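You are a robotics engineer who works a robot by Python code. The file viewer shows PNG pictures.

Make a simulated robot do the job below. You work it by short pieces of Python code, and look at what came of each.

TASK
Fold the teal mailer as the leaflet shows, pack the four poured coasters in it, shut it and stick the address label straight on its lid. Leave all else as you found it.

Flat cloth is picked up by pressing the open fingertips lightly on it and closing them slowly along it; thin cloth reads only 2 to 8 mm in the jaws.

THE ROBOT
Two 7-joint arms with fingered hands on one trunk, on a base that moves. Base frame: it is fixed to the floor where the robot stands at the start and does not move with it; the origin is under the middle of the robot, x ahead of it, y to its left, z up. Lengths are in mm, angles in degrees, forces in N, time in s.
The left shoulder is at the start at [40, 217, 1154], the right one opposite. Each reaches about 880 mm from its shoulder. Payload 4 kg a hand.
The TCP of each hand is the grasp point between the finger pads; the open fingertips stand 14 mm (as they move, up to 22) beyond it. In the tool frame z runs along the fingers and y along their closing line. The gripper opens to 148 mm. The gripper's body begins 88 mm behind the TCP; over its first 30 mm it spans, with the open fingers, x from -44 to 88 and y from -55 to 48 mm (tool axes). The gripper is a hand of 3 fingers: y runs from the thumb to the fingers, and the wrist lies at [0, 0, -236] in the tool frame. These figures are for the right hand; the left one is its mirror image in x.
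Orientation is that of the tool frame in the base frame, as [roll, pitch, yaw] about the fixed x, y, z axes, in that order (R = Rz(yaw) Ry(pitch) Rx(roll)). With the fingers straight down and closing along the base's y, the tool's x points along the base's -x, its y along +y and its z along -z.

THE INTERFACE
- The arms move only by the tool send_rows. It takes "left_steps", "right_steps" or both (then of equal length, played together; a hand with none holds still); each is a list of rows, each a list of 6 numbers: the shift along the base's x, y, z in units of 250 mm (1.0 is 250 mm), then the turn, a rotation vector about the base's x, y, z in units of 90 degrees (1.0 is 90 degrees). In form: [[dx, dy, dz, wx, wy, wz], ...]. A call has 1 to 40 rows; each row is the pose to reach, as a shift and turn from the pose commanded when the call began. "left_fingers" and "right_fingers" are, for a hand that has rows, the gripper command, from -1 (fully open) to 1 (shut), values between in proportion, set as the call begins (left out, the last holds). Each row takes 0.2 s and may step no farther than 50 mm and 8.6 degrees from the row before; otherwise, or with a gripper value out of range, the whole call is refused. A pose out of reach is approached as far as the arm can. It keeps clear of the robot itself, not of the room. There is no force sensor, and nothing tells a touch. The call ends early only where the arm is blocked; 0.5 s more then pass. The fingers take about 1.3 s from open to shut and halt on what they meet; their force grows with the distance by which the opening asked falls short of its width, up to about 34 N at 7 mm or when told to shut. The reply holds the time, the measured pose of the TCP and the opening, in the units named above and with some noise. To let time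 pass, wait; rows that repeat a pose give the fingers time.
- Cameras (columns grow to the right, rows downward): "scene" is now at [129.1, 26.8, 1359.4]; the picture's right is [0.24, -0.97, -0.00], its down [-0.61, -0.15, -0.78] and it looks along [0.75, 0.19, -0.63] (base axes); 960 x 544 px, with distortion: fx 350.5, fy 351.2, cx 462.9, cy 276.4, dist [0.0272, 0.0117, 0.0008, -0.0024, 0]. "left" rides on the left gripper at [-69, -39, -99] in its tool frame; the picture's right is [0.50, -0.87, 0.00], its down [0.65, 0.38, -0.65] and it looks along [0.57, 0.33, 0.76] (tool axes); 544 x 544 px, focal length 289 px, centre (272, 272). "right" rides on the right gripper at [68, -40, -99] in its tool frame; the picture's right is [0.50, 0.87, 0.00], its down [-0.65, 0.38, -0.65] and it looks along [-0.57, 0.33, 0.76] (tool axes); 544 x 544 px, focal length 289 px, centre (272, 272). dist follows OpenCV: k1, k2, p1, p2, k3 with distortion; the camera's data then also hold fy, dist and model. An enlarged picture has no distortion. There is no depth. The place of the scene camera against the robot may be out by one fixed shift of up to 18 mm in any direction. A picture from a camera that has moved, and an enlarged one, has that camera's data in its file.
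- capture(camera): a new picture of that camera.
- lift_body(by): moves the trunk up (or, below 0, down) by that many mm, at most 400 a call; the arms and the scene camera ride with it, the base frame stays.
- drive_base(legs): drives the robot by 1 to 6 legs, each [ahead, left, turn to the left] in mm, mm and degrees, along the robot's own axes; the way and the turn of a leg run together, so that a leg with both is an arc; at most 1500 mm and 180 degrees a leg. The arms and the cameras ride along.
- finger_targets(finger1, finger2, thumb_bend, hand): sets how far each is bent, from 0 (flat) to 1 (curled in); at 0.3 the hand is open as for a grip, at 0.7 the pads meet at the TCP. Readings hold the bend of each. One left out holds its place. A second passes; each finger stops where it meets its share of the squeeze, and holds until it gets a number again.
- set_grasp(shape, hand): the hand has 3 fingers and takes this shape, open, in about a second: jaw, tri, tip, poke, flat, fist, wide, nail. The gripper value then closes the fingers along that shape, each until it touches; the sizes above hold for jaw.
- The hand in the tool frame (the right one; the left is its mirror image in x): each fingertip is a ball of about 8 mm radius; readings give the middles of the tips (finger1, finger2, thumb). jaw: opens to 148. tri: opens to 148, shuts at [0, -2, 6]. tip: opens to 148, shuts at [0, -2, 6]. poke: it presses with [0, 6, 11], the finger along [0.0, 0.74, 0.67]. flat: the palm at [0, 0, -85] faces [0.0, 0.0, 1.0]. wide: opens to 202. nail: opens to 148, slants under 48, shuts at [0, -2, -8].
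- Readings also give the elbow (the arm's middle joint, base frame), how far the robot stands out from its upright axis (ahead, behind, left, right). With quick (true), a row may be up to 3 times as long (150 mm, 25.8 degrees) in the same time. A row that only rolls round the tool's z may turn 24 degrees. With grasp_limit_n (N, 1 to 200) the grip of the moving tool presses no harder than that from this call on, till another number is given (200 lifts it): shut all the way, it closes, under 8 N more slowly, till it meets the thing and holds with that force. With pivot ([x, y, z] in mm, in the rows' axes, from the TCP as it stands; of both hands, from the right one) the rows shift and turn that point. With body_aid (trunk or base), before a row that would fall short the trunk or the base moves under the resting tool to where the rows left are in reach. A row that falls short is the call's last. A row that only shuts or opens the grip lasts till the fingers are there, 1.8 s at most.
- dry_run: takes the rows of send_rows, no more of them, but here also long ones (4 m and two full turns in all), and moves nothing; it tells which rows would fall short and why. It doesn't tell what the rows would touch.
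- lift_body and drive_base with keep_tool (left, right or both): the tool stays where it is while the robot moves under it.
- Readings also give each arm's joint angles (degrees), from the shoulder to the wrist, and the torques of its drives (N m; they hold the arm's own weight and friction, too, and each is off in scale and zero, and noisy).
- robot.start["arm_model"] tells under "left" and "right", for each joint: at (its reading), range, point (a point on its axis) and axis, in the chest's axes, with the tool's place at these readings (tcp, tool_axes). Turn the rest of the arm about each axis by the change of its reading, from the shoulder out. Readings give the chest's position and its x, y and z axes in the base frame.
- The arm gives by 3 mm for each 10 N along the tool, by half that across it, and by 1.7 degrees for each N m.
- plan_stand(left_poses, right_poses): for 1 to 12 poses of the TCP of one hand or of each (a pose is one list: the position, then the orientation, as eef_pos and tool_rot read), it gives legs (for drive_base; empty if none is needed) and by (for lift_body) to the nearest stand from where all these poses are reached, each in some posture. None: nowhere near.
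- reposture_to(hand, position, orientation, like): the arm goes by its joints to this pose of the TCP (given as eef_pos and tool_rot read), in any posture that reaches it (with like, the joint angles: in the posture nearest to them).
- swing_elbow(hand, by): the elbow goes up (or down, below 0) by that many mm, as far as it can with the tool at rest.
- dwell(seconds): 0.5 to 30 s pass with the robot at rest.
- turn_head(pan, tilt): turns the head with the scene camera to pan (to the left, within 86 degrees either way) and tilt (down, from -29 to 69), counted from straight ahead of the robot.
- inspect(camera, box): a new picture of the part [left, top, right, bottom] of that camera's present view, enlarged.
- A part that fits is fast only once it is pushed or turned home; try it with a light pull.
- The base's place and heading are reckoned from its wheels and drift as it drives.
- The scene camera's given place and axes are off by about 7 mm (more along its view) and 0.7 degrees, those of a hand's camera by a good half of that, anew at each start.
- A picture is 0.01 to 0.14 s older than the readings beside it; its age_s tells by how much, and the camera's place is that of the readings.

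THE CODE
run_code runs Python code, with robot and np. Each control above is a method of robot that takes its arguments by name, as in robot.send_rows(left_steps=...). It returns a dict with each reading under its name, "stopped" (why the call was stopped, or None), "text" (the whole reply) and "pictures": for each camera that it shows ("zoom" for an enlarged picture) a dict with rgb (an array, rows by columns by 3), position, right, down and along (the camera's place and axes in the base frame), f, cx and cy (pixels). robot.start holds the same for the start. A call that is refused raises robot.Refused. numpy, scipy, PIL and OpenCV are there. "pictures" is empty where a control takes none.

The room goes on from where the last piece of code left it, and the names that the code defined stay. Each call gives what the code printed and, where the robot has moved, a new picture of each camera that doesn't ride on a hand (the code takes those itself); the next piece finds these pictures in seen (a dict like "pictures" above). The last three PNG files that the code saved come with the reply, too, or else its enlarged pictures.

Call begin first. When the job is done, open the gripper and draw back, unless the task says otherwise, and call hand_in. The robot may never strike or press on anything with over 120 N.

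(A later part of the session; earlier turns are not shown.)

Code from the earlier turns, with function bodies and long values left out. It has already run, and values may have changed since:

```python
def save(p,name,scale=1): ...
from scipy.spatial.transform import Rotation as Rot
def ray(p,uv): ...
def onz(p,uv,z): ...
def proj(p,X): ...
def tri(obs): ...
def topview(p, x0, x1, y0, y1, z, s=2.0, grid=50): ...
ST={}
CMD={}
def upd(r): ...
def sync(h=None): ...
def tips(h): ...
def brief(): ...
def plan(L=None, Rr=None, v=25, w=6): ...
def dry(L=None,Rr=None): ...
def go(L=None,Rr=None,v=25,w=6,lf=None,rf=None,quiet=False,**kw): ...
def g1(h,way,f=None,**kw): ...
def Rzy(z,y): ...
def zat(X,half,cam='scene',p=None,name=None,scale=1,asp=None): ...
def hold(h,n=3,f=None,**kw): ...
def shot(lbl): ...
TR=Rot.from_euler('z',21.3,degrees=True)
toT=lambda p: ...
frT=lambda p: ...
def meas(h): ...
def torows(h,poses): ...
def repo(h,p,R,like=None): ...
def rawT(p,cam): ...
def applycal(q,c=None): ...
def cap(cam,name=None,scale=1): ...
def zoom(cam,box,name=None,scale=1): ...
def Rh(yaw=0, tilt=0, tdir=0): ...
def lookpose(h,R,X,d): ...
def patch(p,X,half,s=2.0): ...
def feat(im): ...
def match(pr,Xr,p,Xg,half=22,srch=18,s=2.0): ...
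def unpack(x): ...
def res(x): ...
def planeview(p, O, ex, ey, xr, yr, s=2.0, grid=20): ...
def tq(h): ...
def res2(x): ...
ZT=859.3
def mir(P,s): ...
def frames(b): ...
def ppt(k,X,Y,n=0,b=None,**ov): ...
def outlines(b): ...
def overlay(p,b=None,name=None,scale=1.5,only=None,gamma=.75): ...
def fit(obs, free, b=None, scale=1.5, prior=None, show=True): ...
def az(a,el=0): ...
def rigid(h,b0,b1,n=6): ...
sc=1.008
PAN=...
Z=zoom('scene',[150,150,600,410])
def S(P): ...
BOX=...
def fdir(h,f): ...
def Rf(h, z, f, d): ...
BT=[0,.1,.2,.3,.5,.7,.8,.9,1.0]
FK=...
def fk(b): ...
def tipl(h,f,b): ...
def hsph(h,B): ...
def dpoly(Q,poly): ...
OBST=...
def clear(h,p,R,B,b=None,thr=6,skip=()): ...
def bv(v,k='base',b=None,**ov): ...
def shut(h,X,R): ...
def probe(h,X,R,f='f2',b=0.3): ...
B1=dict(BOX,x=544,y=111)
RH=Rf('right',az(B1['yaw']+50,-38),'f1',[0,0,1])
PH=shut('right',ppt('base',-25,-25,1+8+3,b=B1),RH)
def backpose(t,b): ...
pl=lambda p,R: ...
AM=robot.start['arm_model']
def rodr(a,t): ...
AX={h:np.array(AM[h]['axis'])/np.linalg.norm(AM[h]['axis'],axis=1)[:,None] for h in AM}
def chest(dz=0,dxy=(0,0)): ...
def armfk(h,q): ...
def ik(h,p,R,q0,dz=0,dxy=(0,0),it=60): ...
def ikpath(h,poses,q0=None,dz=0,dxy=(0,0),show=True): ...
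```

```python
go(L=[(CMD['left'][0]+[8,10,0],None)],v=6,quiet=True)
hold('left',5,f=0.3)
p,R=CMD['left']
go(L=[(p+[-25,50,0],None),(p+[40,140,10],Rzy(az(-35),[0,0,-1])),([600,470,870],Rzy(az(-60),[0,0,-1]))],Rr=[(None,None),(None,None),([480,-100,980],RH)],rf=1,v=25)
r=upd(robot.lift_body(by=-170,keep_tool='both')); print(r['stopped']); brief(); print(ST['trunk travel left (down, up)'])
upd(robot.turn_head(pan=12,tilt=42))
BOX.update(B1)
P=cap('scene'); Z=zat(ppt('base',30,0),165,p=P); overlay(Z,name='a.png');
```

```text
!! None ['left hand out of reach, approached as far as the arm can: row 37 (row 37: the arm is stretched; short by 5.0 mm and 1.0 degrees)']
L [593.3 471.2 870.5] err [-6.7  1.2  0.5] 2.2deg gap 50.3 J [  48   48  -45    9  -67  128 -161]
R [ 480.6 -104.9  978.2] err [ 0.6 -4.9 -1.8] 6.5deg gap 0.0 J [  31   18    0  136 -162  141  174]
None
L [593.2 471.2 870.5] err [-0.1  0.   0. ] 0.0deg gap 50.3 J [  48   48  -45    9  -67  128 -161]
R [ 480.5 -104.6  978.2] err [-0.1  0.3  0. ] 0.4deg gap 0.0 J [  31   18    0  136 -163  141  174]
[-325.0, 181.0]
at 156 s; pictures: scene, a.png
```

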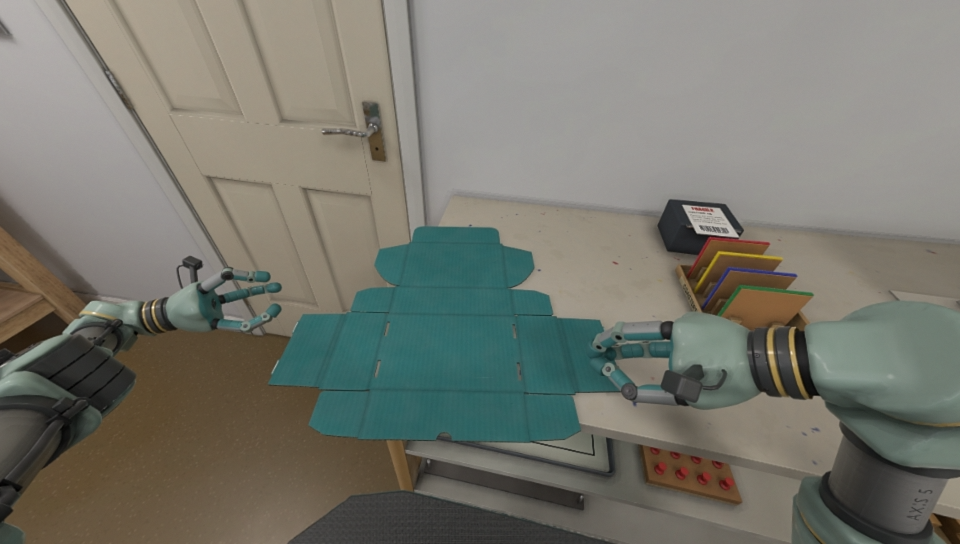

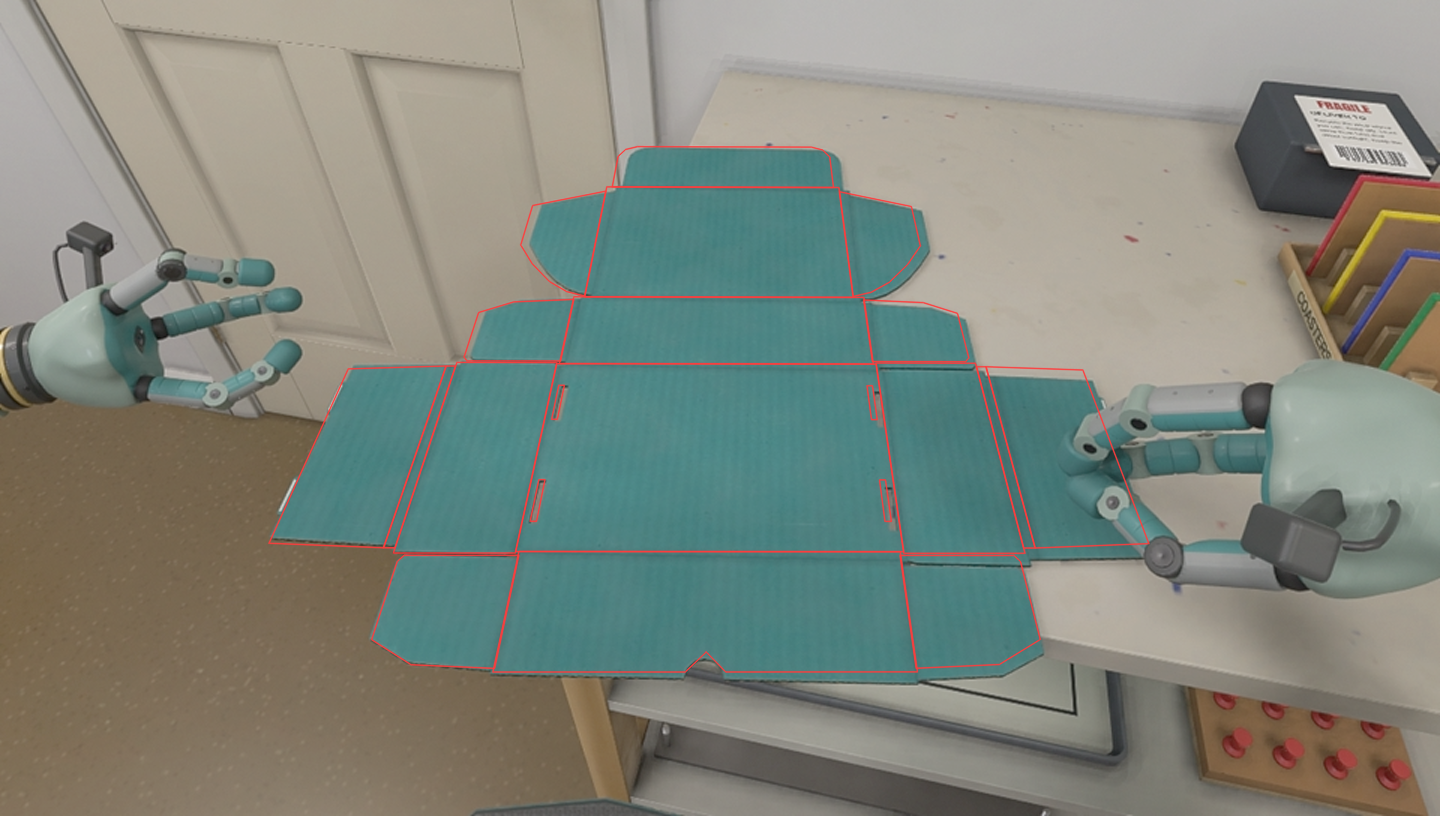

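```python
print(r['text'][-600:])
rng=np.random.default_rng(0)
def sols(h,p,R,dz=0,dxy=(0,0),n=40,top=6):
    lim=np.array(AM[h]['range'],float); out=[]
    for i in range(n):
        q,e=ik(h,p,R,lim[:,0]+(lim[:,1]-lim[:,0])*rng.uniform(.1,.9,7),dz,dxy)
        if e<1:
            m=np.minimum(q-lim[:,0],lim[:,1]-q).min(); cp,cR=chest(dz,dxy); el=cp+cR@armfk(h,q)[2][3]
            if all(np.abs(q-o[1]).max()>25 for o in out): out.append((m,q,el))
    out.sort(key=lambda o:-o[0])
    for m,q,el in out[:top]: print('  m%.0f'%m,np.round(q).astype(int),'elbow',np.round(el).astype(int))
    return out
BOX=fit(S([(Z,'iL',-71,268.5,271,540),(Z,'iR',71,-268.5,1094,381),(Z,'F',-149,115.5,494,674),(Z,'F',-149,-115.5,918,682),(Z,'dR',267,-170,922,211),(Z,'base',76.5,-117.5,879,368),(Z,'dL',267,170,541,206),(Z,'lid',295.5,-107,849,191)]),['x','y','yaw'])
for f in('f1','th','f2'):
  for a,el in((50,-38),(60,-45)):
    RH=Rf('right',az(BOX['yaw']+a,el),f,[0,0,1]); PH=shut('right',ppt('base',-25,-25,12),RH); print(f,a,el, clear('right',*PH,[.7]*3,dict(BOX,B=135),skip=('base','table'),thr=20))
    sols('right',*PH,dz=-170,top=3,n=25)
```

```text
71, 0.71]
right_fingertips: [[5.5, 3.6, 5.4], [-4.8, 2.9, 5.4], [0.2, -6.6, 4.8]]
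right_joint angles: [30.6, 17.7, -0.5, 136.1, -162.9, 141.0, 173.8]
right_joint torques: [11.87, 2.35, 1.54, 1.62, 0.23, -0.36, -0.13]
right_elbow: [399.7, -198.7, 870.3]
right hand out of reach, approached as far as the arm can: row 1
trunk travel left (down, up): [-325.0, 181.0]
robot x, y, heading: [54.1, 20.0, 21.1]
stands out: [575.0, 276.0, 728.0, 390.0]
chest position: [58.3, 23.7, 1152.9]
chest axes: [[0.9341, 0.3571, -0.0037], [-0.3571, 0.9341, -0.0014], [0.003, 0.0026, 1.0]]
head pan, tilt: [-0.1, 50.0]
{'x': 541.0, 'y': 107.3, 'yaw': 10.2} res [1 3 2 1 1 4 1 0]
f1 50 -38 base/f1d:17 base/f1T:9 base/f2p:17 base/f2m:5 base/f2d:1 base/f2T:0 base/thp:18 base/thm:5 base/thd:1 base/thT:0 F/thp:17 F/thm:9 lid/f1p:12 lid/f1m:14 lid/palm:7 lid/wrist:17 tuck/wrist:19 dR/palm:11 dR/wrist:14 table/f1d:19 table/f1T:11 table/f2p:19 table/f2m:7 table/f2d:3 table/f2T:2 table/thp:19 table/thm:7 table/thd:3 table/thT:2
  m18 [ 110   27 -107  126   64  -43  135] elbow [ 416 -356 1095]
  m18 [  87   28  -78  126 -139   70  -95] elbow [ 432 -362  972]
  m16 [  47   -5  -24  126  104 -148  125] elbow [ 382 -172  759]
f1 60 -45 base/f1d:16 base/f1T:8 base/f2m:8 base/f2d:2 base/f2T:1 base/thm:8 base/thd:2 base/thT:1 F/thm:14 lid/f1p:-0 lid/f1m:11 lid/palm:-11 lid/wrist:-8 tuck/palm:14 tuck/wrist:-1 dR/palm:-9 dR/wrist:-15 table/f1d:18 table/f1T:10 table/f2m:10 table/f2d:4 table/f2T:3 table/thm:10 table/thd:4 table/thT:3
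  m27 [ 71  18 -53 117 102 -99 107] elbow [ 436 -310  884]
  m27 [ 98  27 -88 117  96 -58 101] elbow [ 430 -360 1031]
  m16 [  54   -2  -26  117  117 -148  122] elbow [ 407 -192  792]
th 50 -38 base/f1p:17 base/f1m:5 base/f1d:1 base/f1T:0 base/f2p:18 base/f2m:5 base/f2d:1 base/f2T:0 base/thd:17 base/thT:9 F/f2p:17 F/f2m:9 lid/thp:12 lid/thm:14 lid/palm:7 lid/wrist:17 lid/cam:-1 tuck/wrist:19 dR/palm:11 dR/wrist:14 dR/cam:-7 table/f1p:19 table/f1m:7 table/f1d:3 table/f1T:2 table/f2p:19 table/f2m:7 table/f2d:3 table/f2T:2 table/thd:19 table/thT:11
  m19 [ 100   28  -95  125 -136   54   39] elbow [ 426 -366 1041]
  m19 [  78   25  -67  125 -144   81   15] elbow [ 433 -348  922]
  m18 [  95   28  -89  126   75  -60 -114] elbow [ 429 -366 1016]
th 60 -45 base/f1m:8 base/f1d:2 base/f1T:1 base/f2m:8 base/f2d:2 base/f2T:1 base/thd:16 base/thT:8 F/f2m:14 lid/thp:-0 lid/thm:11 lid/palm:-11 lid/wrist:-8 lid/cam:9 tuck/palm:14 tuck/wrist:-1 dR/palm:-9 dR/wrist:-15 dR/cam:9 table/f1m:10 table/f1d:4 table/f1T:3 table/f2m:10 table/f2d:4 table/f2T:3 table/thd:18 table/thT:10
  m27 [  61    9  -38  117  107 -121 -128] elbow [ 426 -258  829]
  m27 [  79   23  -64  117  100  -85 -135] elbow [ 438 -337  930]
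  m27 [  90   27  -79  117 -120   68    5] elbow [ 435 -356  991]
f2 50 -38 base/f1p:18 base/f1m:5 base/f1d:1 base/f1T:0 base/f2d:17 base/f2T:9 base/thp:17 base/thm:5 base/thd:1 base/thT:0 F/f1p:17 F/f1m:9 F/cam:7 lid/f2p:12 lid/f2m:14 lid/palm:7 lid/wrist:17 tuck/wrist:19 eFR/cam:-2 dR/palm:11 dR/wrist:14 table/f1p:19 table/f1m:7 table/f1d:3 table/f1T:2 table/f2d:19 table/f2T:11 table/thp:19 table/thm:7 table/thd:3 table/thT:2 table/cam:1
  m18 [ 67  20 -54 126  87 -96   0] elbow [ 428 -319  866]
  m18 [  49   -1  -28  126  100 -138    3] elbow [ 391 -198  767]
  m18 [ 94  28 -87 126  75 -61   6] elbow [ 430 -366 1011]
f2 60 -45 base/f1m:8 base/f1d:2 base/f1T:1 base/f2d:16 base/f2T:8 base/thm:8 base/thd:2 base/thT:1 F/f1m:14 lid/f2p:-0 lid/f2m:11 lid/palm:-11 lid/wrist:-8 tuck/palm:14 tuck/wrist:-1 eFR/cam:15 oR/cam:20 dR/palm:-9 dR/wrist:-15 table/f1m:10 table/f1d:4 table/f1T:3 table/f2d:18 table/f2T:10 table/thm:10 table/thd:4 table/thT:3 table/cam:17
  m27 [  83   25  -69  117 -126   78  119] elbow [ 438 -346  953]
  m27 [  66   14  -46  117  104 -109  -11] elbow [ 432 -288  856]
  m27 [ 79  23 -64 117  99 -84 -15] elbow [ 438 -338  932]
at 156 s; pictures: none, as the robot has not moved
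```

```python
RH=Rf('right',az(BOX['yaw']+48,-37),'f1',[0,0,1]); PH=shut('right',ppt('base',-30,-20,12),RH)
pr=PH[0]+[0,-40,170+70]
q,e=ik('right',pr,RH,[105,28,-100,126,-130,50,-80]); print(q,e)
go(Rr=[(CMD['right'][0]+[20,30,80],None)],quiet=True)
repo('right',pr,RH,like=q)
pl0,Rl0=backpose(0,BOX); pre=pl0+bv([0,130,-15])
print(pl0,pre)
q,e=ik('left',pre+[-90,0,170],Rl0,[79,44,-121,49,-1,96,-33]); print(q,e)
```

```text
[ 112.7   34.3  -95.7  127.6 -123.    50.6  -81.6] 0.1687991555832919
!! None ['right hand out of reach, approached as far as the arm can: row 1 (row 1: joint 5, 7 at its end (1 is at the shoulder); short by 12.0 mm and 1.0 degrees)']
L [593.4 471.3 870.3] err [ 0.2  0.2 -0.2] 0.0deg gap 50.3 J [  48   48  -45    9  -67  128 -161]
R [ 483.4 -101.4  987. ] err [-17.3 -26.6 -71.2] 0.3deg gap 0.0 J [  33   18   -1  135 -163  142  174]
L [593.4 471.4 870.4] err [ 0.1  0.2 -0.1] 0.1deg gap 50.3 J [  49   47  -45    8  -68  129 -162]
R [ 513.1   37.6 1116.2] err [ 0.6 -0.6  0.3] 0.2deg gap 0.0 J [ 111   35  -93  129 -124   54  -82]
[655.5 238.7 769.3] [632.5 366.6 754.3]
[  76.7   61.3 -123.1   55.   -14.3  112.   -46.2] 0.18760957740775222
at 162 s; pictures: scene
```

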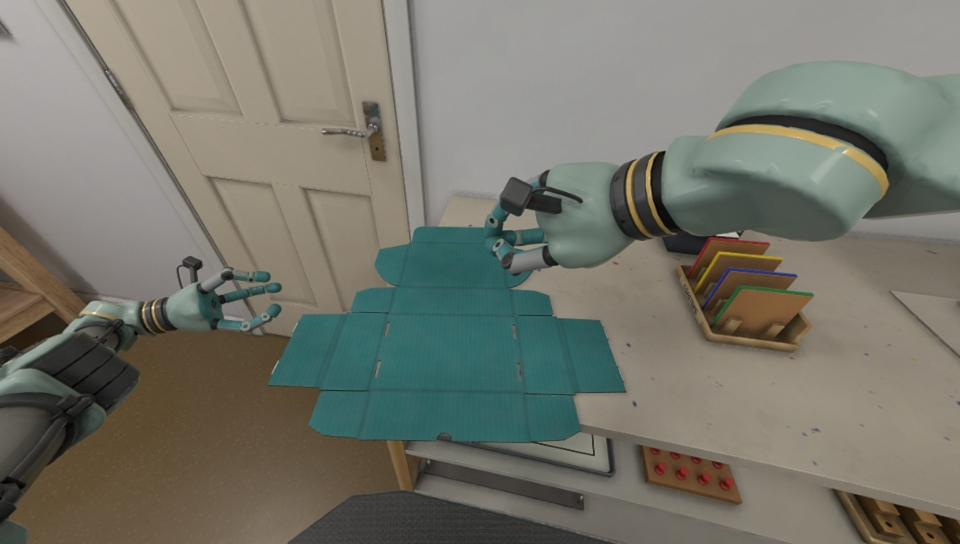

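```python
go(L=[([560,460,1000],Rzy(az(-50),[0,0,-1]))],quiet=True)
def body(by,keep=None):
    a=dict(by=by)
    if keep:a['keep_tool']=keep
    r=upd(robot.lift_body(**a)); odd=[l for l in r['text'].split('\n') if 'reach' in l or 'short' in l or 'block' in l]
    upd(robot.dwell(seconds=.5))
    for h in CMD:
        if keep not in(h,'both'): sync(h)
    print(r['stopped'],odd,ST['trunk travel left (down, up)']); brief()
body(-170)
def elb(): print('elbows',toT(ST['left_elbow']),toT(ST['right_elbow']))
def touch(h,p,R,d=(0,0,-1),start=-5,end=8,step=1.5,thr=2.2):
    # step along d till the measured pose lags by thr
    d=np.array(d,float); 
    for s in np.arange(start,end+.01,step):
        g1(h,[(np.array(p)+d*s,R)]*2,quiet=True); lag=(CMD[h][0]-meas(h)[0])@d
        print('%.1f lag %.1f'%(s,lag),tips(h)[:,2],tq(h)[:4])
        if lag>thr: break
PH=shut('right',ppt('base',-30,-20,9),RH)
go(Rr=[(PH[0]+[0,0,20],RH)],v=20)
touch('right',*PH,start=-6); elb()
upd(robot.turn_head(pan=14,tilt=36))
```

```text
None [] [-155.0, 351.0]
L [559.  457.7 831.3] err [0. 0. 0.] 0.0deg gap 50.4 J [   3   74   -8   78  -29   70 -120]
R [512.   37.2 946.1] err [0. 0. 0.] 0.0deg gap 0.0 J [ 112   35  -94  129 -124   52  -82]
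L [558.4 457.5 831. ] err [-0.5 -0.2 -0.3] 0.0deg gap 50.4 J [   3   74   -8   78  -29   70 -120]
R [511.4  80.4 896. ] err [-1.   2.2  3.1] 0.2deg gap 0.0 J [ 104   27  -96  129 -141   56  -72]
-6.0 lag -0.0 [880.9 873.5 873.5] [15.7 -1.2  6.4 -0.7]
-4.5 lag 2.3 [881.7 874.3 874.3] [15.4 -0.3  6.5 -0.9]
elbows [138.2 566.3 882.5] [ 428.6 -360.4 1051.3]
at 172 s; pictures: scene
```

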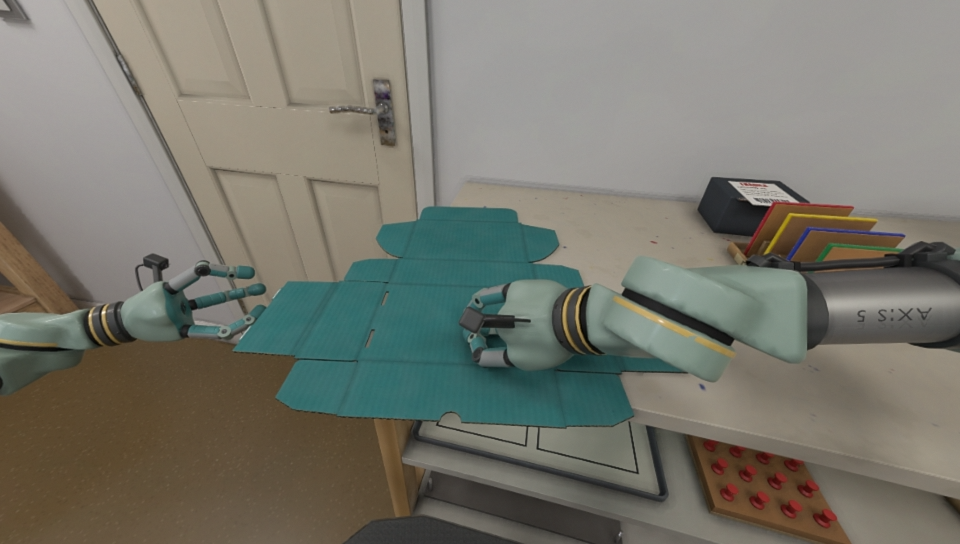

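```python
touch('right',*PH,start=-2,end=6,thr=4)
def fing(h,f1=None,f2=None,th=None,wait=.6):
    a={k:float(v) for k,v in(('finger1',f1),('finger2',f2),('thumb_bend',th)) if v is not None}
    upd(robot.finger_targets(hand=h,**a)); upd(robot.dwell(seconds=max(.5,wait))); print(h,ST[h+'_fingertips'])
go(L=[([575,470,760],None)],quiet=True)
fing('left',.7,.3,.7)
pl0,Rl0=backpose(0,BOX)
pre=pl0+bv([0,150,-25])
ikpath('left',plan(L=[(pre+[-30,0,0],Rl0),(pl0,Rl0)],v=80,w=25)['left'])
print(dry(L=[(pre+[-30,0,0],Rl0),(pl0,Rl0)]+[backpose(t,BOX) for t in(30,60,90,130)]))
```

```text
-2.0 lag 1.3 [878.2 870.8 870.8] [14.6 -1.2  5.4 -0.8]
-0.5 lag 2.7 [878.1 870.7 870.7] [12.9 -0.1  4.6 -0.8]
1.0 lag 4.0 [878.  871.2 870.5] [12.  -0.4  3.  -0.9]
2.5 lag 5.4 [877.9 871.2 870.4] [11.3 -0.8  2.  -1.6]
left [[-8.7, 3.5, 7.1], [67.2, 38.5, 6.7], [-1.4, -7.9, 5.6]]
[  25   65  -29   59  -45   84 -102] 0
[ 36  63 -39  54 -51  92 -81] 0
[ 46  59 -48  44 -58 106 -64] 0
[ 55  51 -58  27 -66 125 -56] 0
[ 59  43 -66  11 -74 146 -51] 10
[ 63  35 -68   4 -76 147 -53] 4
[ 64  31 -66   4 -73 140 -46] 15
[ 66  26 -64   4 -71 133 -40] 23
left hand would fall short: row 3 (row 3: the arm is stretched; short by 5.0 mm and 8.0 degrees; another posture of the arm reaches the last pose; with body_aid the robot looks for a place from which the rows are in reach)
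at 178 s; pictures: scene
```

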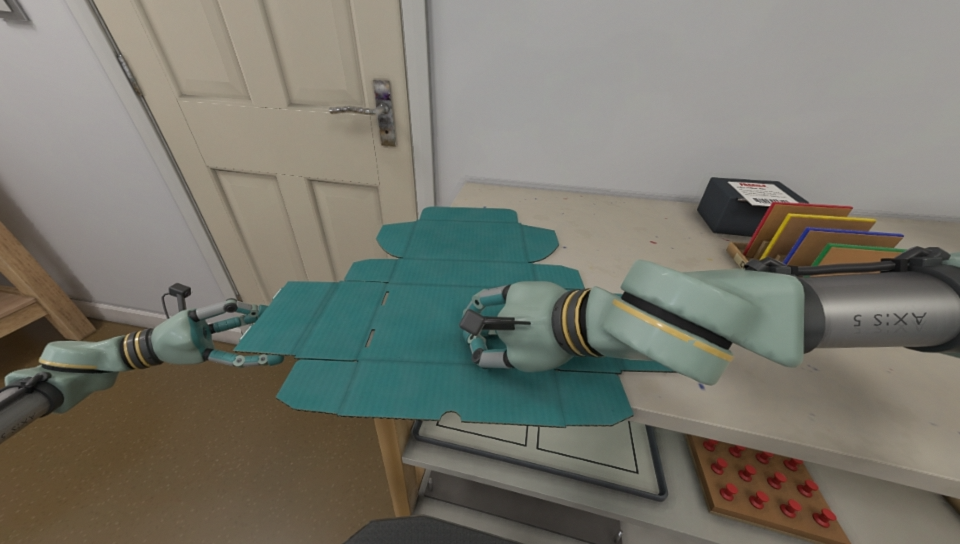

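```python
r=upd(robot.swing_elbow(hand='left',by=170)); brief(); elb()
print(dry(L=[(pre+[-30,0,0],Rl0),(pl0,Rl0)]+[backpose(t,BOX) for t in(30,60,90,130)]))
ikpath('left',plan(L=[(pre+[-30,0,0],Rl0),(pl0,Rl0)]+[backpose(t,BOX) for t in(30,60,90,130)],v=100,w=35)['left']);
```

```text
L [574.6 470.2 761.9] err [-0.4  0.2  1.9] 0.2deg gap 0.0 J [  91   70 -148   63   20   94 -168]
R [510.9  79.  875.7] err [-1.6  0.8  5.3] 0.7deg gap 0.0 J [ 102   27  -96  129 -144   56  -72]
elbows [245.9 552.2 958.3] [ 429.3 -357.5 1051.4]
left hand would fall short: row 3 (row 3: the arm is stretched; short by 3.0 mm and 6.0 degrees; another posture of the arm reaches the last pose; with body_aid the robot looks for a place from which the rows are in reach)
[  92   67 -145   60   11   91 -131] 0
[  89   61 -145   52    4  101 -102] 0
[  81   52 -145   36   -2  122  -80] 0
[  67   42 -138   12  -14  150  -62] 7
[  79   44 -137   38    0  118  -47] 0
[  84   40 -138   49   10  101  -41] 0
[  83   36 -130   34    2  108  -63] 0
[  88   38 -125   35   -3  106  -85] 0
[  95   45 -120   51   -5   94 -106] 0
[  99   52 -116   65   -5   84 -120] 0
[ 101   58 -112   75   -7   76 -133] 0
at 181 s; pictures: scene
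```

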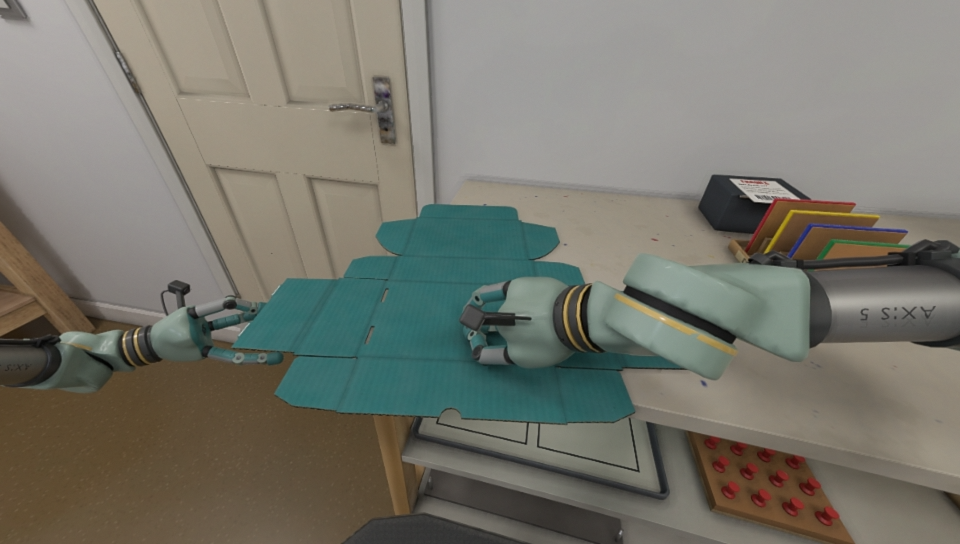

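```python
Rm=Rf('left',az(-60),'f2',[0,0,1])
way=[([590,390,745],Rm),(pl0+bv([-10,50,-20]),Rl0),(pl0+[0,0,-12],Rl0)]
for p,R in plan(L=way,v=40,w=15)['left']:
    s=clear('left',p,R,[.7,.3,.7],thr=10)
    if s: print(p,s)
t=dry(L=way+[backpose(t,BOX) for t in(30,60,90,130)]); print(t)
if 'every' in t:
    go(L=way,v=20,w=8); hold('left',3); print(tips('left')); elb()
    overlay(cap('left'),name='a.png')
```

```text
[655.5 238.7 757.3] table/f2T:4
every row is in reach
L [653.6 239.4 756.5] err [-1.9  0.8 -0.8] 0.1deg gap 0.0 J [  78   44 -120   49   -2   96  -34]
R [511.8  79.5 876.7] err [-0.6  1.3  6.3] 0.7deg gap 0.0 J [ 102   27  -96  129 -144   56  -72]
[[647.9 230.9 750.2]
 [655.  234.  838.3]
 [660.9 234.8 750.8]]
elbows [376.1 448.  907.5] [ 429.7 -359.6 1050.5]
at 188 s; pictures: scene, a.png
```

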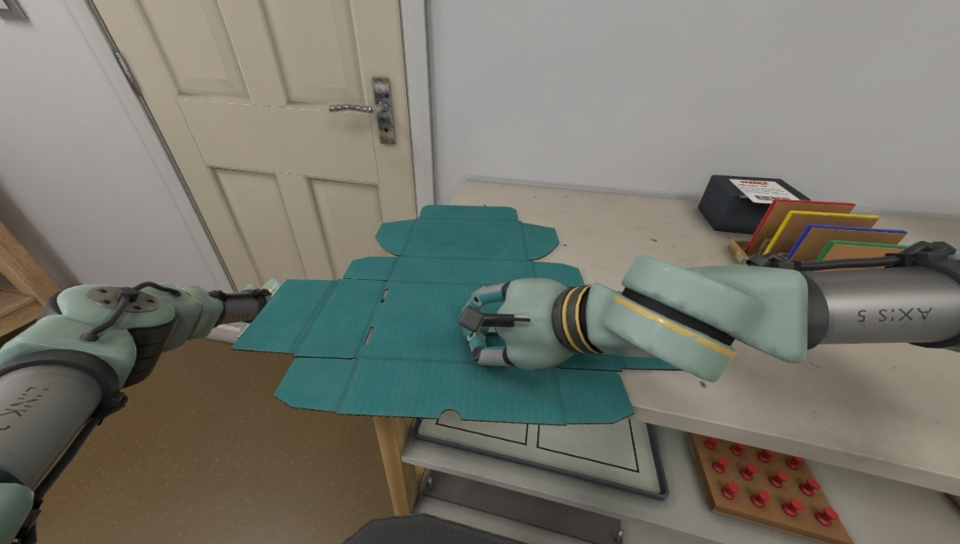

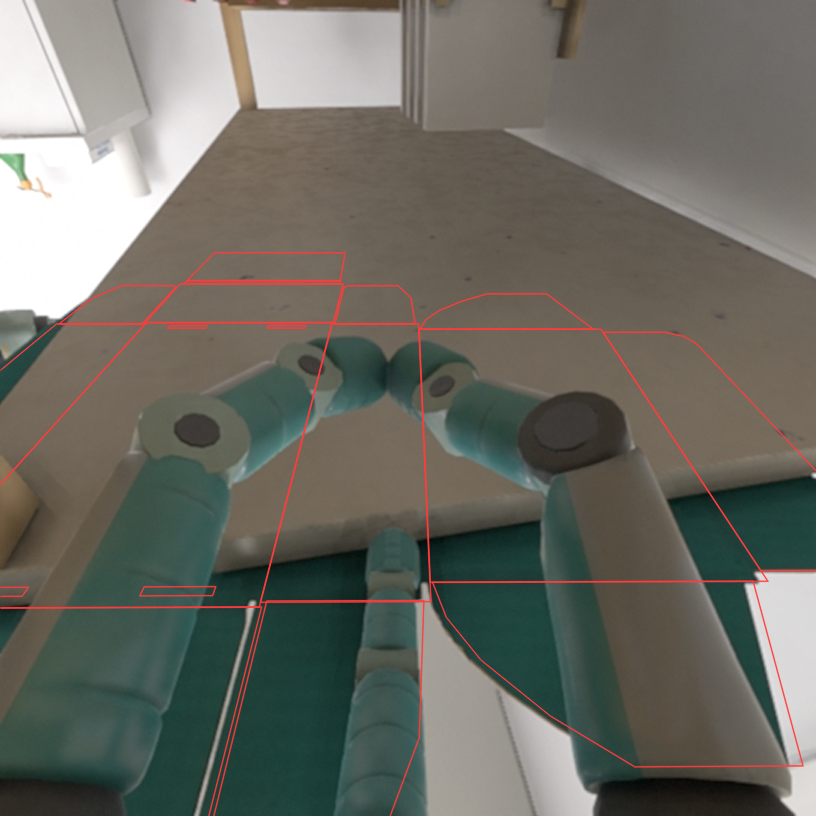

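```python
def backpose(t,b,Y=102):
    R=Rf('left',bv([0,-1,0],b=b),'f2',bv([0,0,1],'B',b=b,B=t)); return probe('left',ppt('B',134,Y,-9,b=b,B=t),R,b=0.32)
go(L=[backpose(t,BOX) for t in range(0,46,5)],v=8); hold('left',2); print(tips('left')[1],ST['left_fingertips'][1],tq('right'))
BOX['B']=45
Z=zoom('scene',[200,90,660,430]); overlay(Z,name='a.png');overlay(cap('left'),name='b.png',scale=1.2);
```

```text
L [698.7 246.6 837.7] err [ 0.6  1.3 -1.1] 0.4deg gap 0.0 J [  81   41 -108   39  -14  100  -66]
R [509.7  80.9 881.4] err [-2.8  2.6 11. ] 1.1deg gap 0.0 J [ 102   27  -96  129 -144   56  -72]
[641.6 231.8 895.6] [71.2, 41.7, 5.1] [10.1  0.5 -0.7 -3.2  1.   1.6 -0.2]
at 193 s; pictures: scene, a.png, b.png
```

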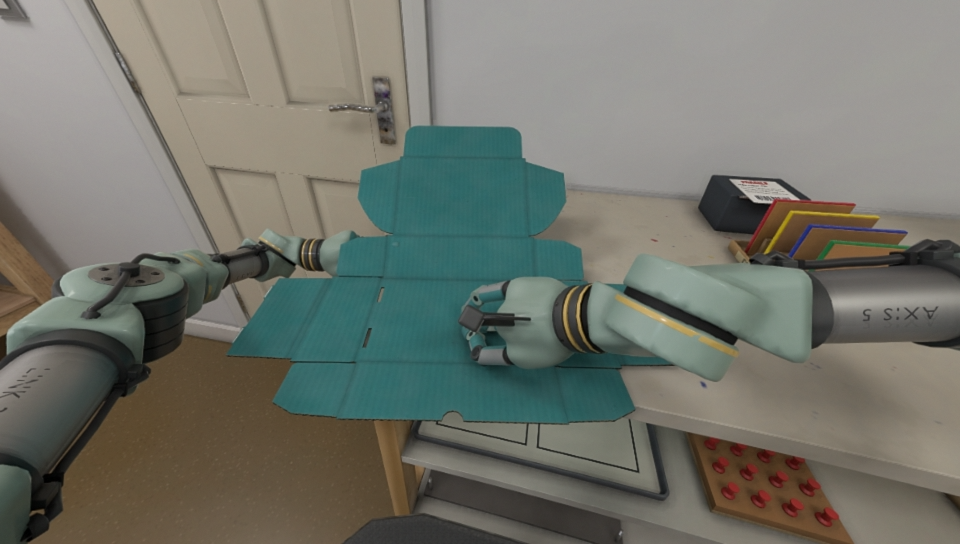

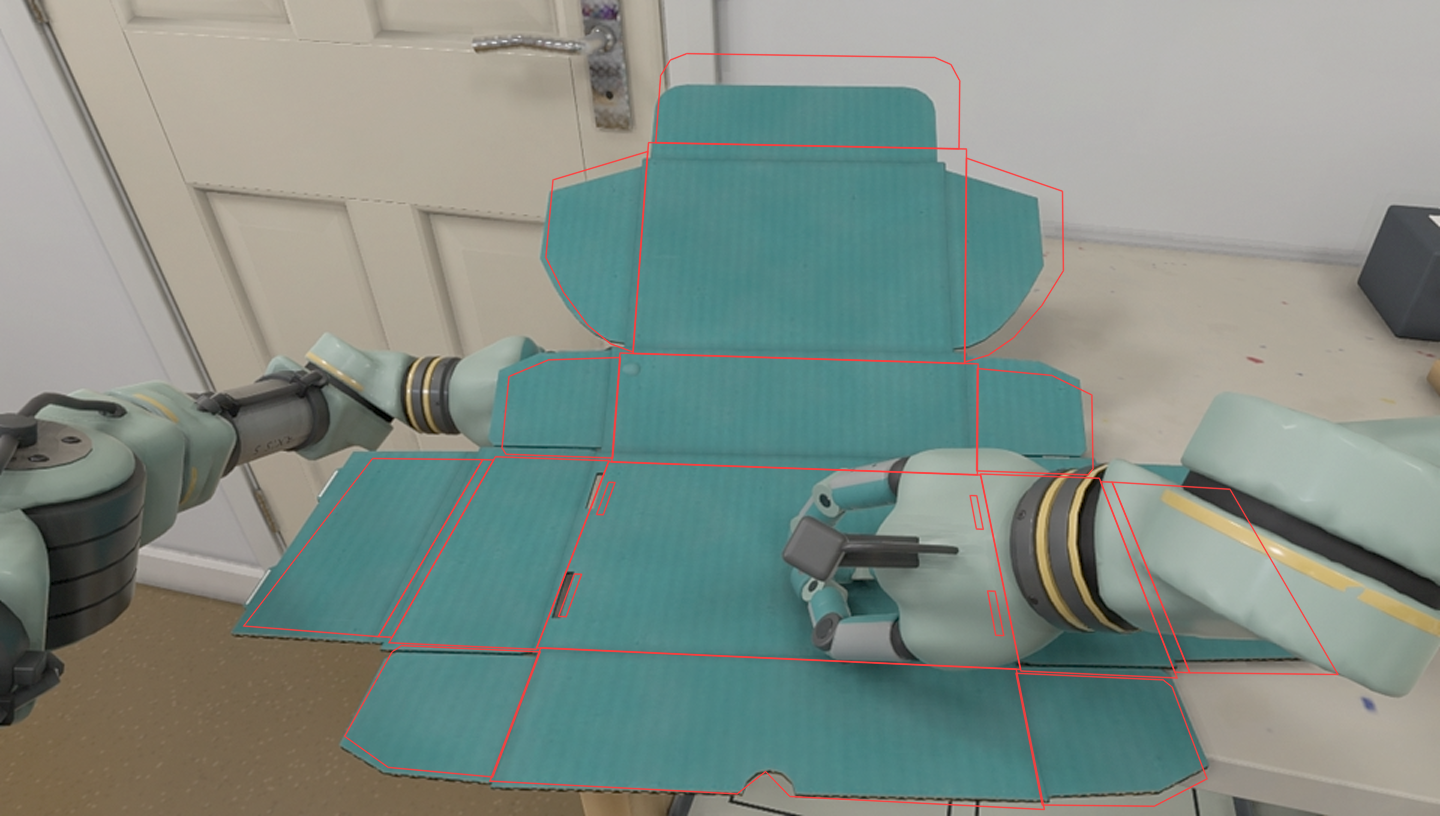

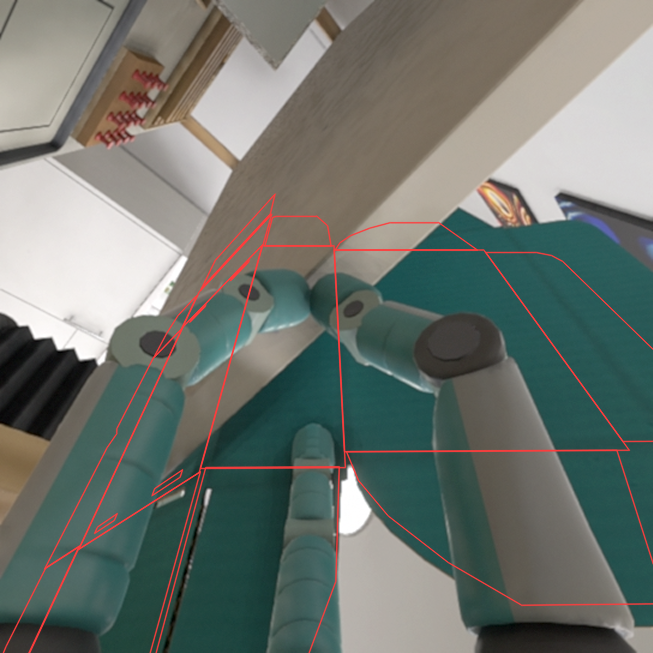

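```python
go(L=[backpose(t,BOX) for t in range(40,-1,-5)],v=8); hold('left',2); print(tq('right'))
Z=zoom('scene',[200,90,660,430]); BOX['B']=15; overlay(Z,name='a.png');
```

```text
L [653.6 237.9 773.6] err [-0.2  0.6  0.6] 0.1deg gap 0.0 J [  80   46 -120   53   -2   93  -32]
R [511.3  78.6 876.7] err [-1.2  0.4  6.3] 0.6deg gap 0.0 J [ 102   27  -96  129 -144   56  -72]
[12.2  0.   2.  -2.1  0.7  0.8 -0.1]
at 198 s; pictures: scene, a.png
```

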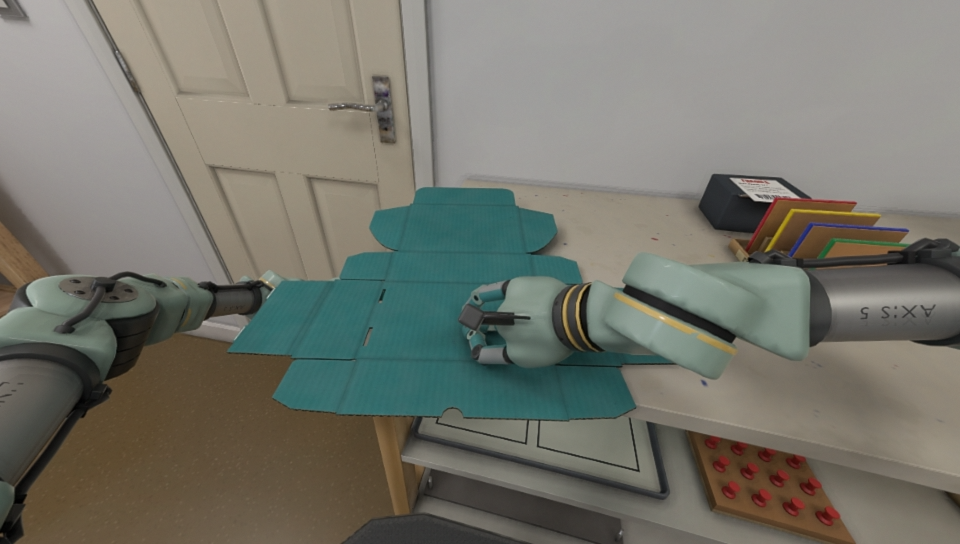

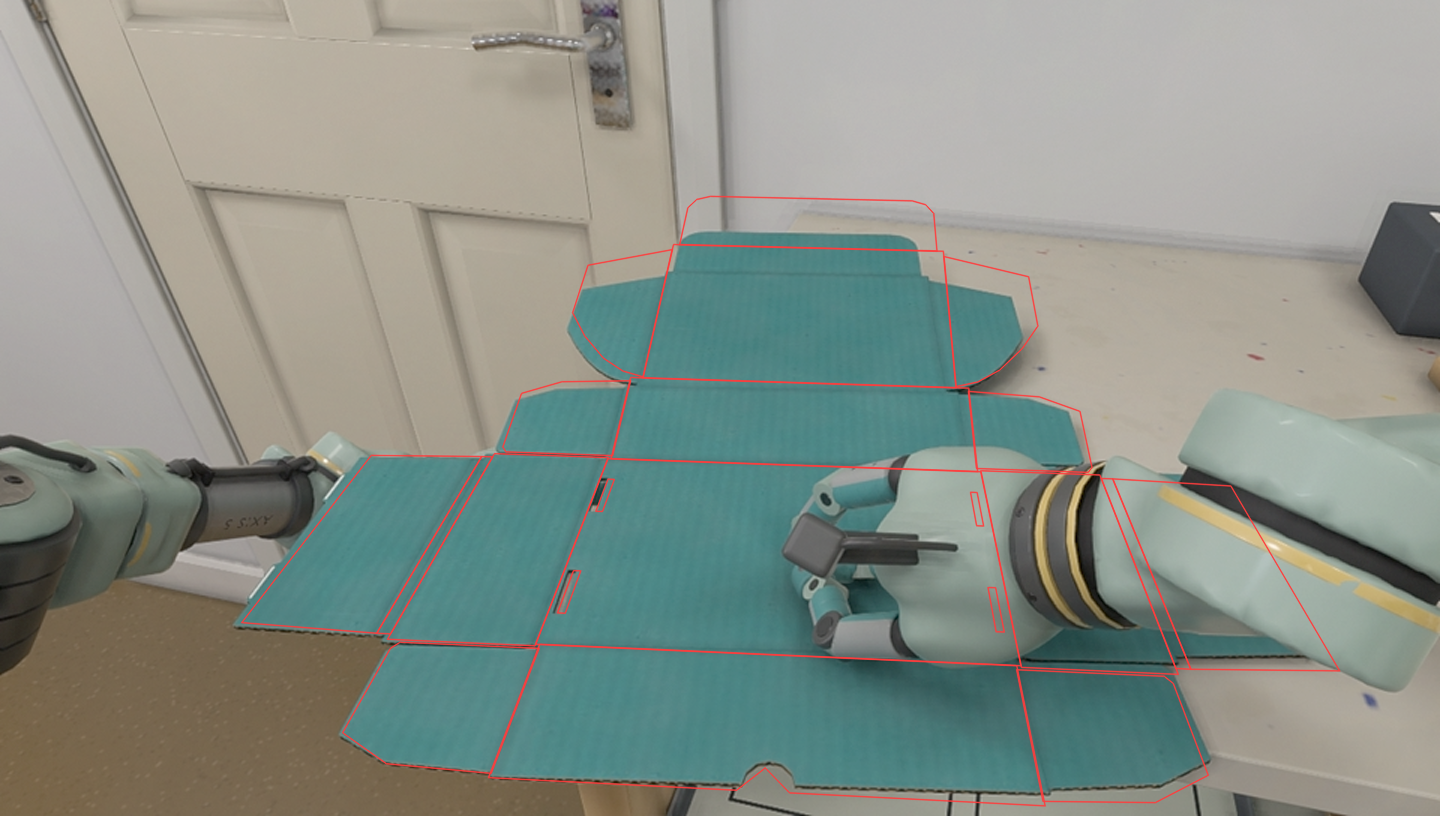

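```python
BOX=fit(S([(Z,'iL',-71,268.5,234,626),(Z,'F',-149,115.5,492,778),(Z,'F',-149,-115.5,1047,793),(Z,'dR',267,-170,1011,297),(Z,'dL',267,170,584,290),(Z,'lid',295.5,-107,928,277),(Z,'base',-76.5,117.5,533,648),(Z,'base',-76.5,-117.5,1022,659)]),['x','y','yaw','B'])
go(L=[backpose(t,BOX,Y=102-min(6,t/10)) for t in list(range(0,116,5))+[118]],v=8); hold('left',3); print(tips('left')[1],ST['left_fingertips'][1],tq('right'))
BOX['B']=118
upd(robot.turn_head(pan=14,tilt=28))
Z=zoom('scene',[200,0,760,500]); overlay(Z,name='a.png');overlay(cap('left'),name='b.png',scale=1.2);
```

```text
{'x': 542.6, 'y': 109.3, 'yaw': 11.5, 'B': 7.9} res [3 1 2 1 1 0 4 3]
L [645.3 236.3 953.1] err [-1.8  1.7  1.6] 0.5deg gap 0.0 J [  90   58  -94   73  -18   75 -114]
R [512.6  79.8 875.5] err [0.1 1.5 5.1] 0.6deg gap 0.0 J [ 103   27  -96  129 -143   56  -72]
[580.1 214.8 909.5] [67.5, 46.1, 7.5] [12.1 -0.1  2.2 -2.1  0.6  0.7 -0.1]
at 212 s; pictures: scene, a.png, b.png
```

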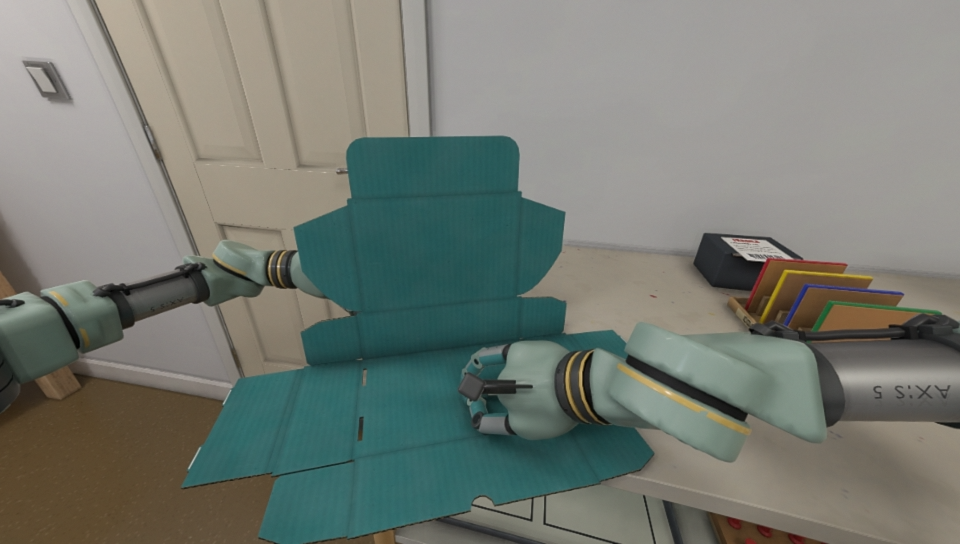

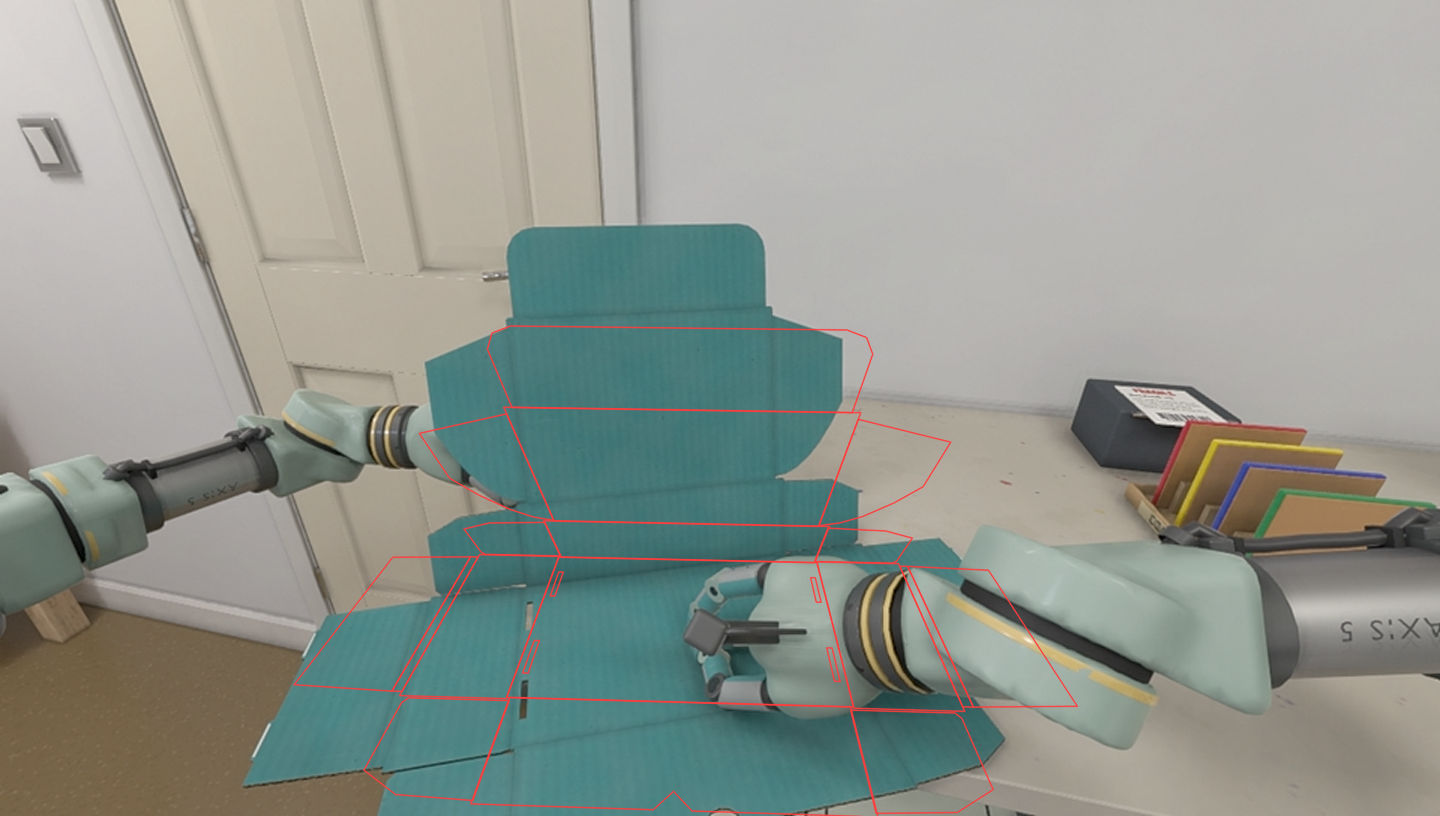

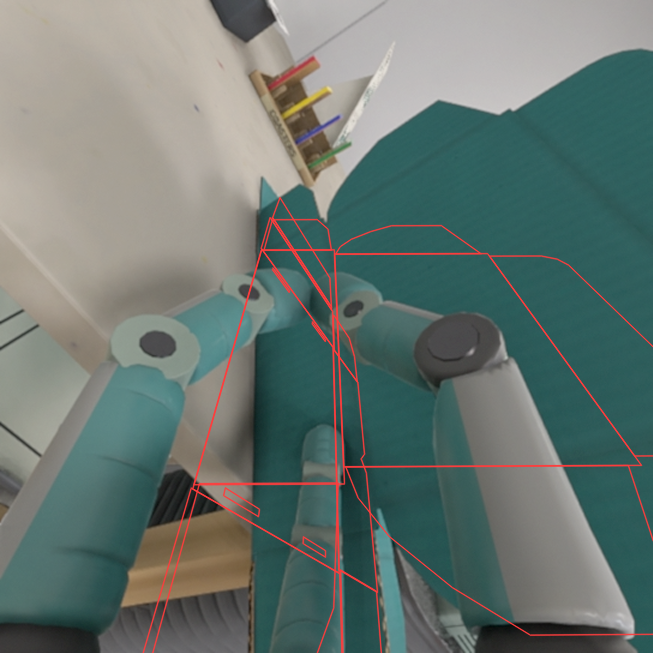

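```python
BOX=fit(S([(Z,'iL',-71,268.5,244,786),(Z,'iL',71,268.5,327,616),(Z,'iR',71,-268.5,948,538),(Z,'dR',267,-170,843,338),(Z,'dL',267,170,426,363),(Z,'lid',295.5,-107,772,307),(Z,'lid',295.5,107,506,319),(Z,'base',-76.5,117.5,511,750),(Z,'base',76.5,117.5,526,586),(Z,'eFR',-131,-187,1004,740),(Z,'eBR',130,-187,860,491),(Z,'eBL',130,187,429,535)]),['x','y','yaw','B','lid'])
def backpose2(t,b,Y=0,gap=0,a=8):
    zd=bv([np.sin(np.radians(a)),-np.cos(np.radians(a)),0],b=b)
    tt=max(t,95)*0.5+47.5
    R=Rf('left',zd,'f2',bv([0,0,1],'B',b=b,B=tt)); return probe('left',ppt('B',136,Y,-9-gap,b=b,B=t),R,b=0.32)
print(ppt('base',0,0), (meas('right')[0]-ppt('base',0,0))@frames(BOX)['base'][0])
W=[backpose2(65,BOX,Y=90,gap=10),backpose2(60,BOX,Y=0,gap=10)]+[backpose2(t,BOX) for t in(60,75,90,105,120,130)]
for (p,R),t in zip(W,(65,60,60,75,90,105,120,130)): print(p,clear('left',p,R,[.7,.32,.7],dict(BOX,B=t)),'| R',clear('right',*meas('right'),[.7]*3,dict(BOX,B=t),skip=('base','table')))
ikpath('left',W); print(dry(L=W))
```

```text
{'x': 528.1, 'y': 111.3, 'yaw': 24.5, 'B': 74.7, 'lid': 0.1} res [2 2 9 3 3 4 4 1 2 2 2 2]
[528.1 111.3 860.3] [-27.6 -22.1  15.1]
[661.8 289.6 912.5]  | R base/f2m:4 base/f2d:1 base/f2T:-0 base/thm:4 base/thd:0 base/thT:-0 table/f2d:3 table/f2T:2 table/thm:6 table/thd:2 table/thT:2
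[702.6 209.3 908.7]  | R base/f2m:4 base/f2d:1 base/f2T:-0 base/thm:4 base/thd:0 base/thT:-0 table/f2d:3 table/f2T:2 table/thm:6 table/thd:2 table/thT:2
[694.7 205.7 913.7] B/f2p:6 B/f2m:-1 B/f2d:-2 B/f2T:-0 lid/f2m:4 lid/f2d:6 | R base/f2m:4 base/f2d:1 base/f2T:-0 base/thm:4 base/thd:0 base/thT:-0 table/f2d:3 table/f2T:2 table/thm:6 table/thd:2 table/thT:2
[682.6 200.1 921.7] B/f2m:-1 B/f2d:-2 B/f2T:0 lid/f2m:5 lid/f2d:6 | R base/f2m:4 base/f2d:1 base/f2T:-0 base/thm:4 base/thd:0 base/thT:-0 table/f2d:3 table/f2T:2 table/thm:6 table/thd:2 table/thT:2
[669.  194.  926.1] B/f2m:-1 B/f2d:-2 B/f2T:-0 lid/f2m:5 lid/f2d:5 | R base/f2m:4 base/f2d:1 base/f2T:-0 base/thm:4 base/thd:0 base/thT:-0 table/f2d:3 table/f2T:2 table/thm:6 table/thd:2 table/thT:2
[654.1 187.  933.2] B/f2m:-1 B/f2d:-2 B/f2T:0 lid/f2m:5 lid/f2d:5 | R base/f2m:4 base/f2d:1 base/f2T:-0 base/thm:4 base/thd:0 base/thT:-0 table/f2d:3 table/f2T:2 table/thm:6 table/thd:2 table/thT:2
[638.2 179.4 939.5] B/f2m:-0 B/f2d:-2 B/f2T:0 lid/f2m:5 lid/f2d:5 | R base/f2m:4 base/f2d:1 base/f2T:-0 base/thm:4 base/thd:0 base/thT:-0 table/f2d:3 table/f2T:2 table/thm:6 table/thd:2 table/thT:2
[627.8 174.3 941.4] B/f2m:-0 B/f2d:-2 B/f2T:-0 lid/f2m:5 lid/f2d:5 | R base/f2m:4 base/f2d:1 base/f2T:-0 base/thm:4 base/thd:0 base/thT:-0 table/f2d:3 table/f2T:2 table/thm:6 table/thd:2 table/thT:2
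[ 86  68 -97  85  -1  48 -93] 0
[ 85  58 -95  85   5  36 -93] 0
[ 85  59 -95  87   5  34 -92] 0
[ 86  60 -95  91   6  31 -91] 0
[ 86  62 -95  96   7  28 -90] 0
[ 86  63 -93 100   7  24 -93] 0
[ 85  65 -91 105   5  21 -97] 0
[  84   66  -89  108    5   18 -100] 0
every row is in reach
at 212 s; pictures: scene
```

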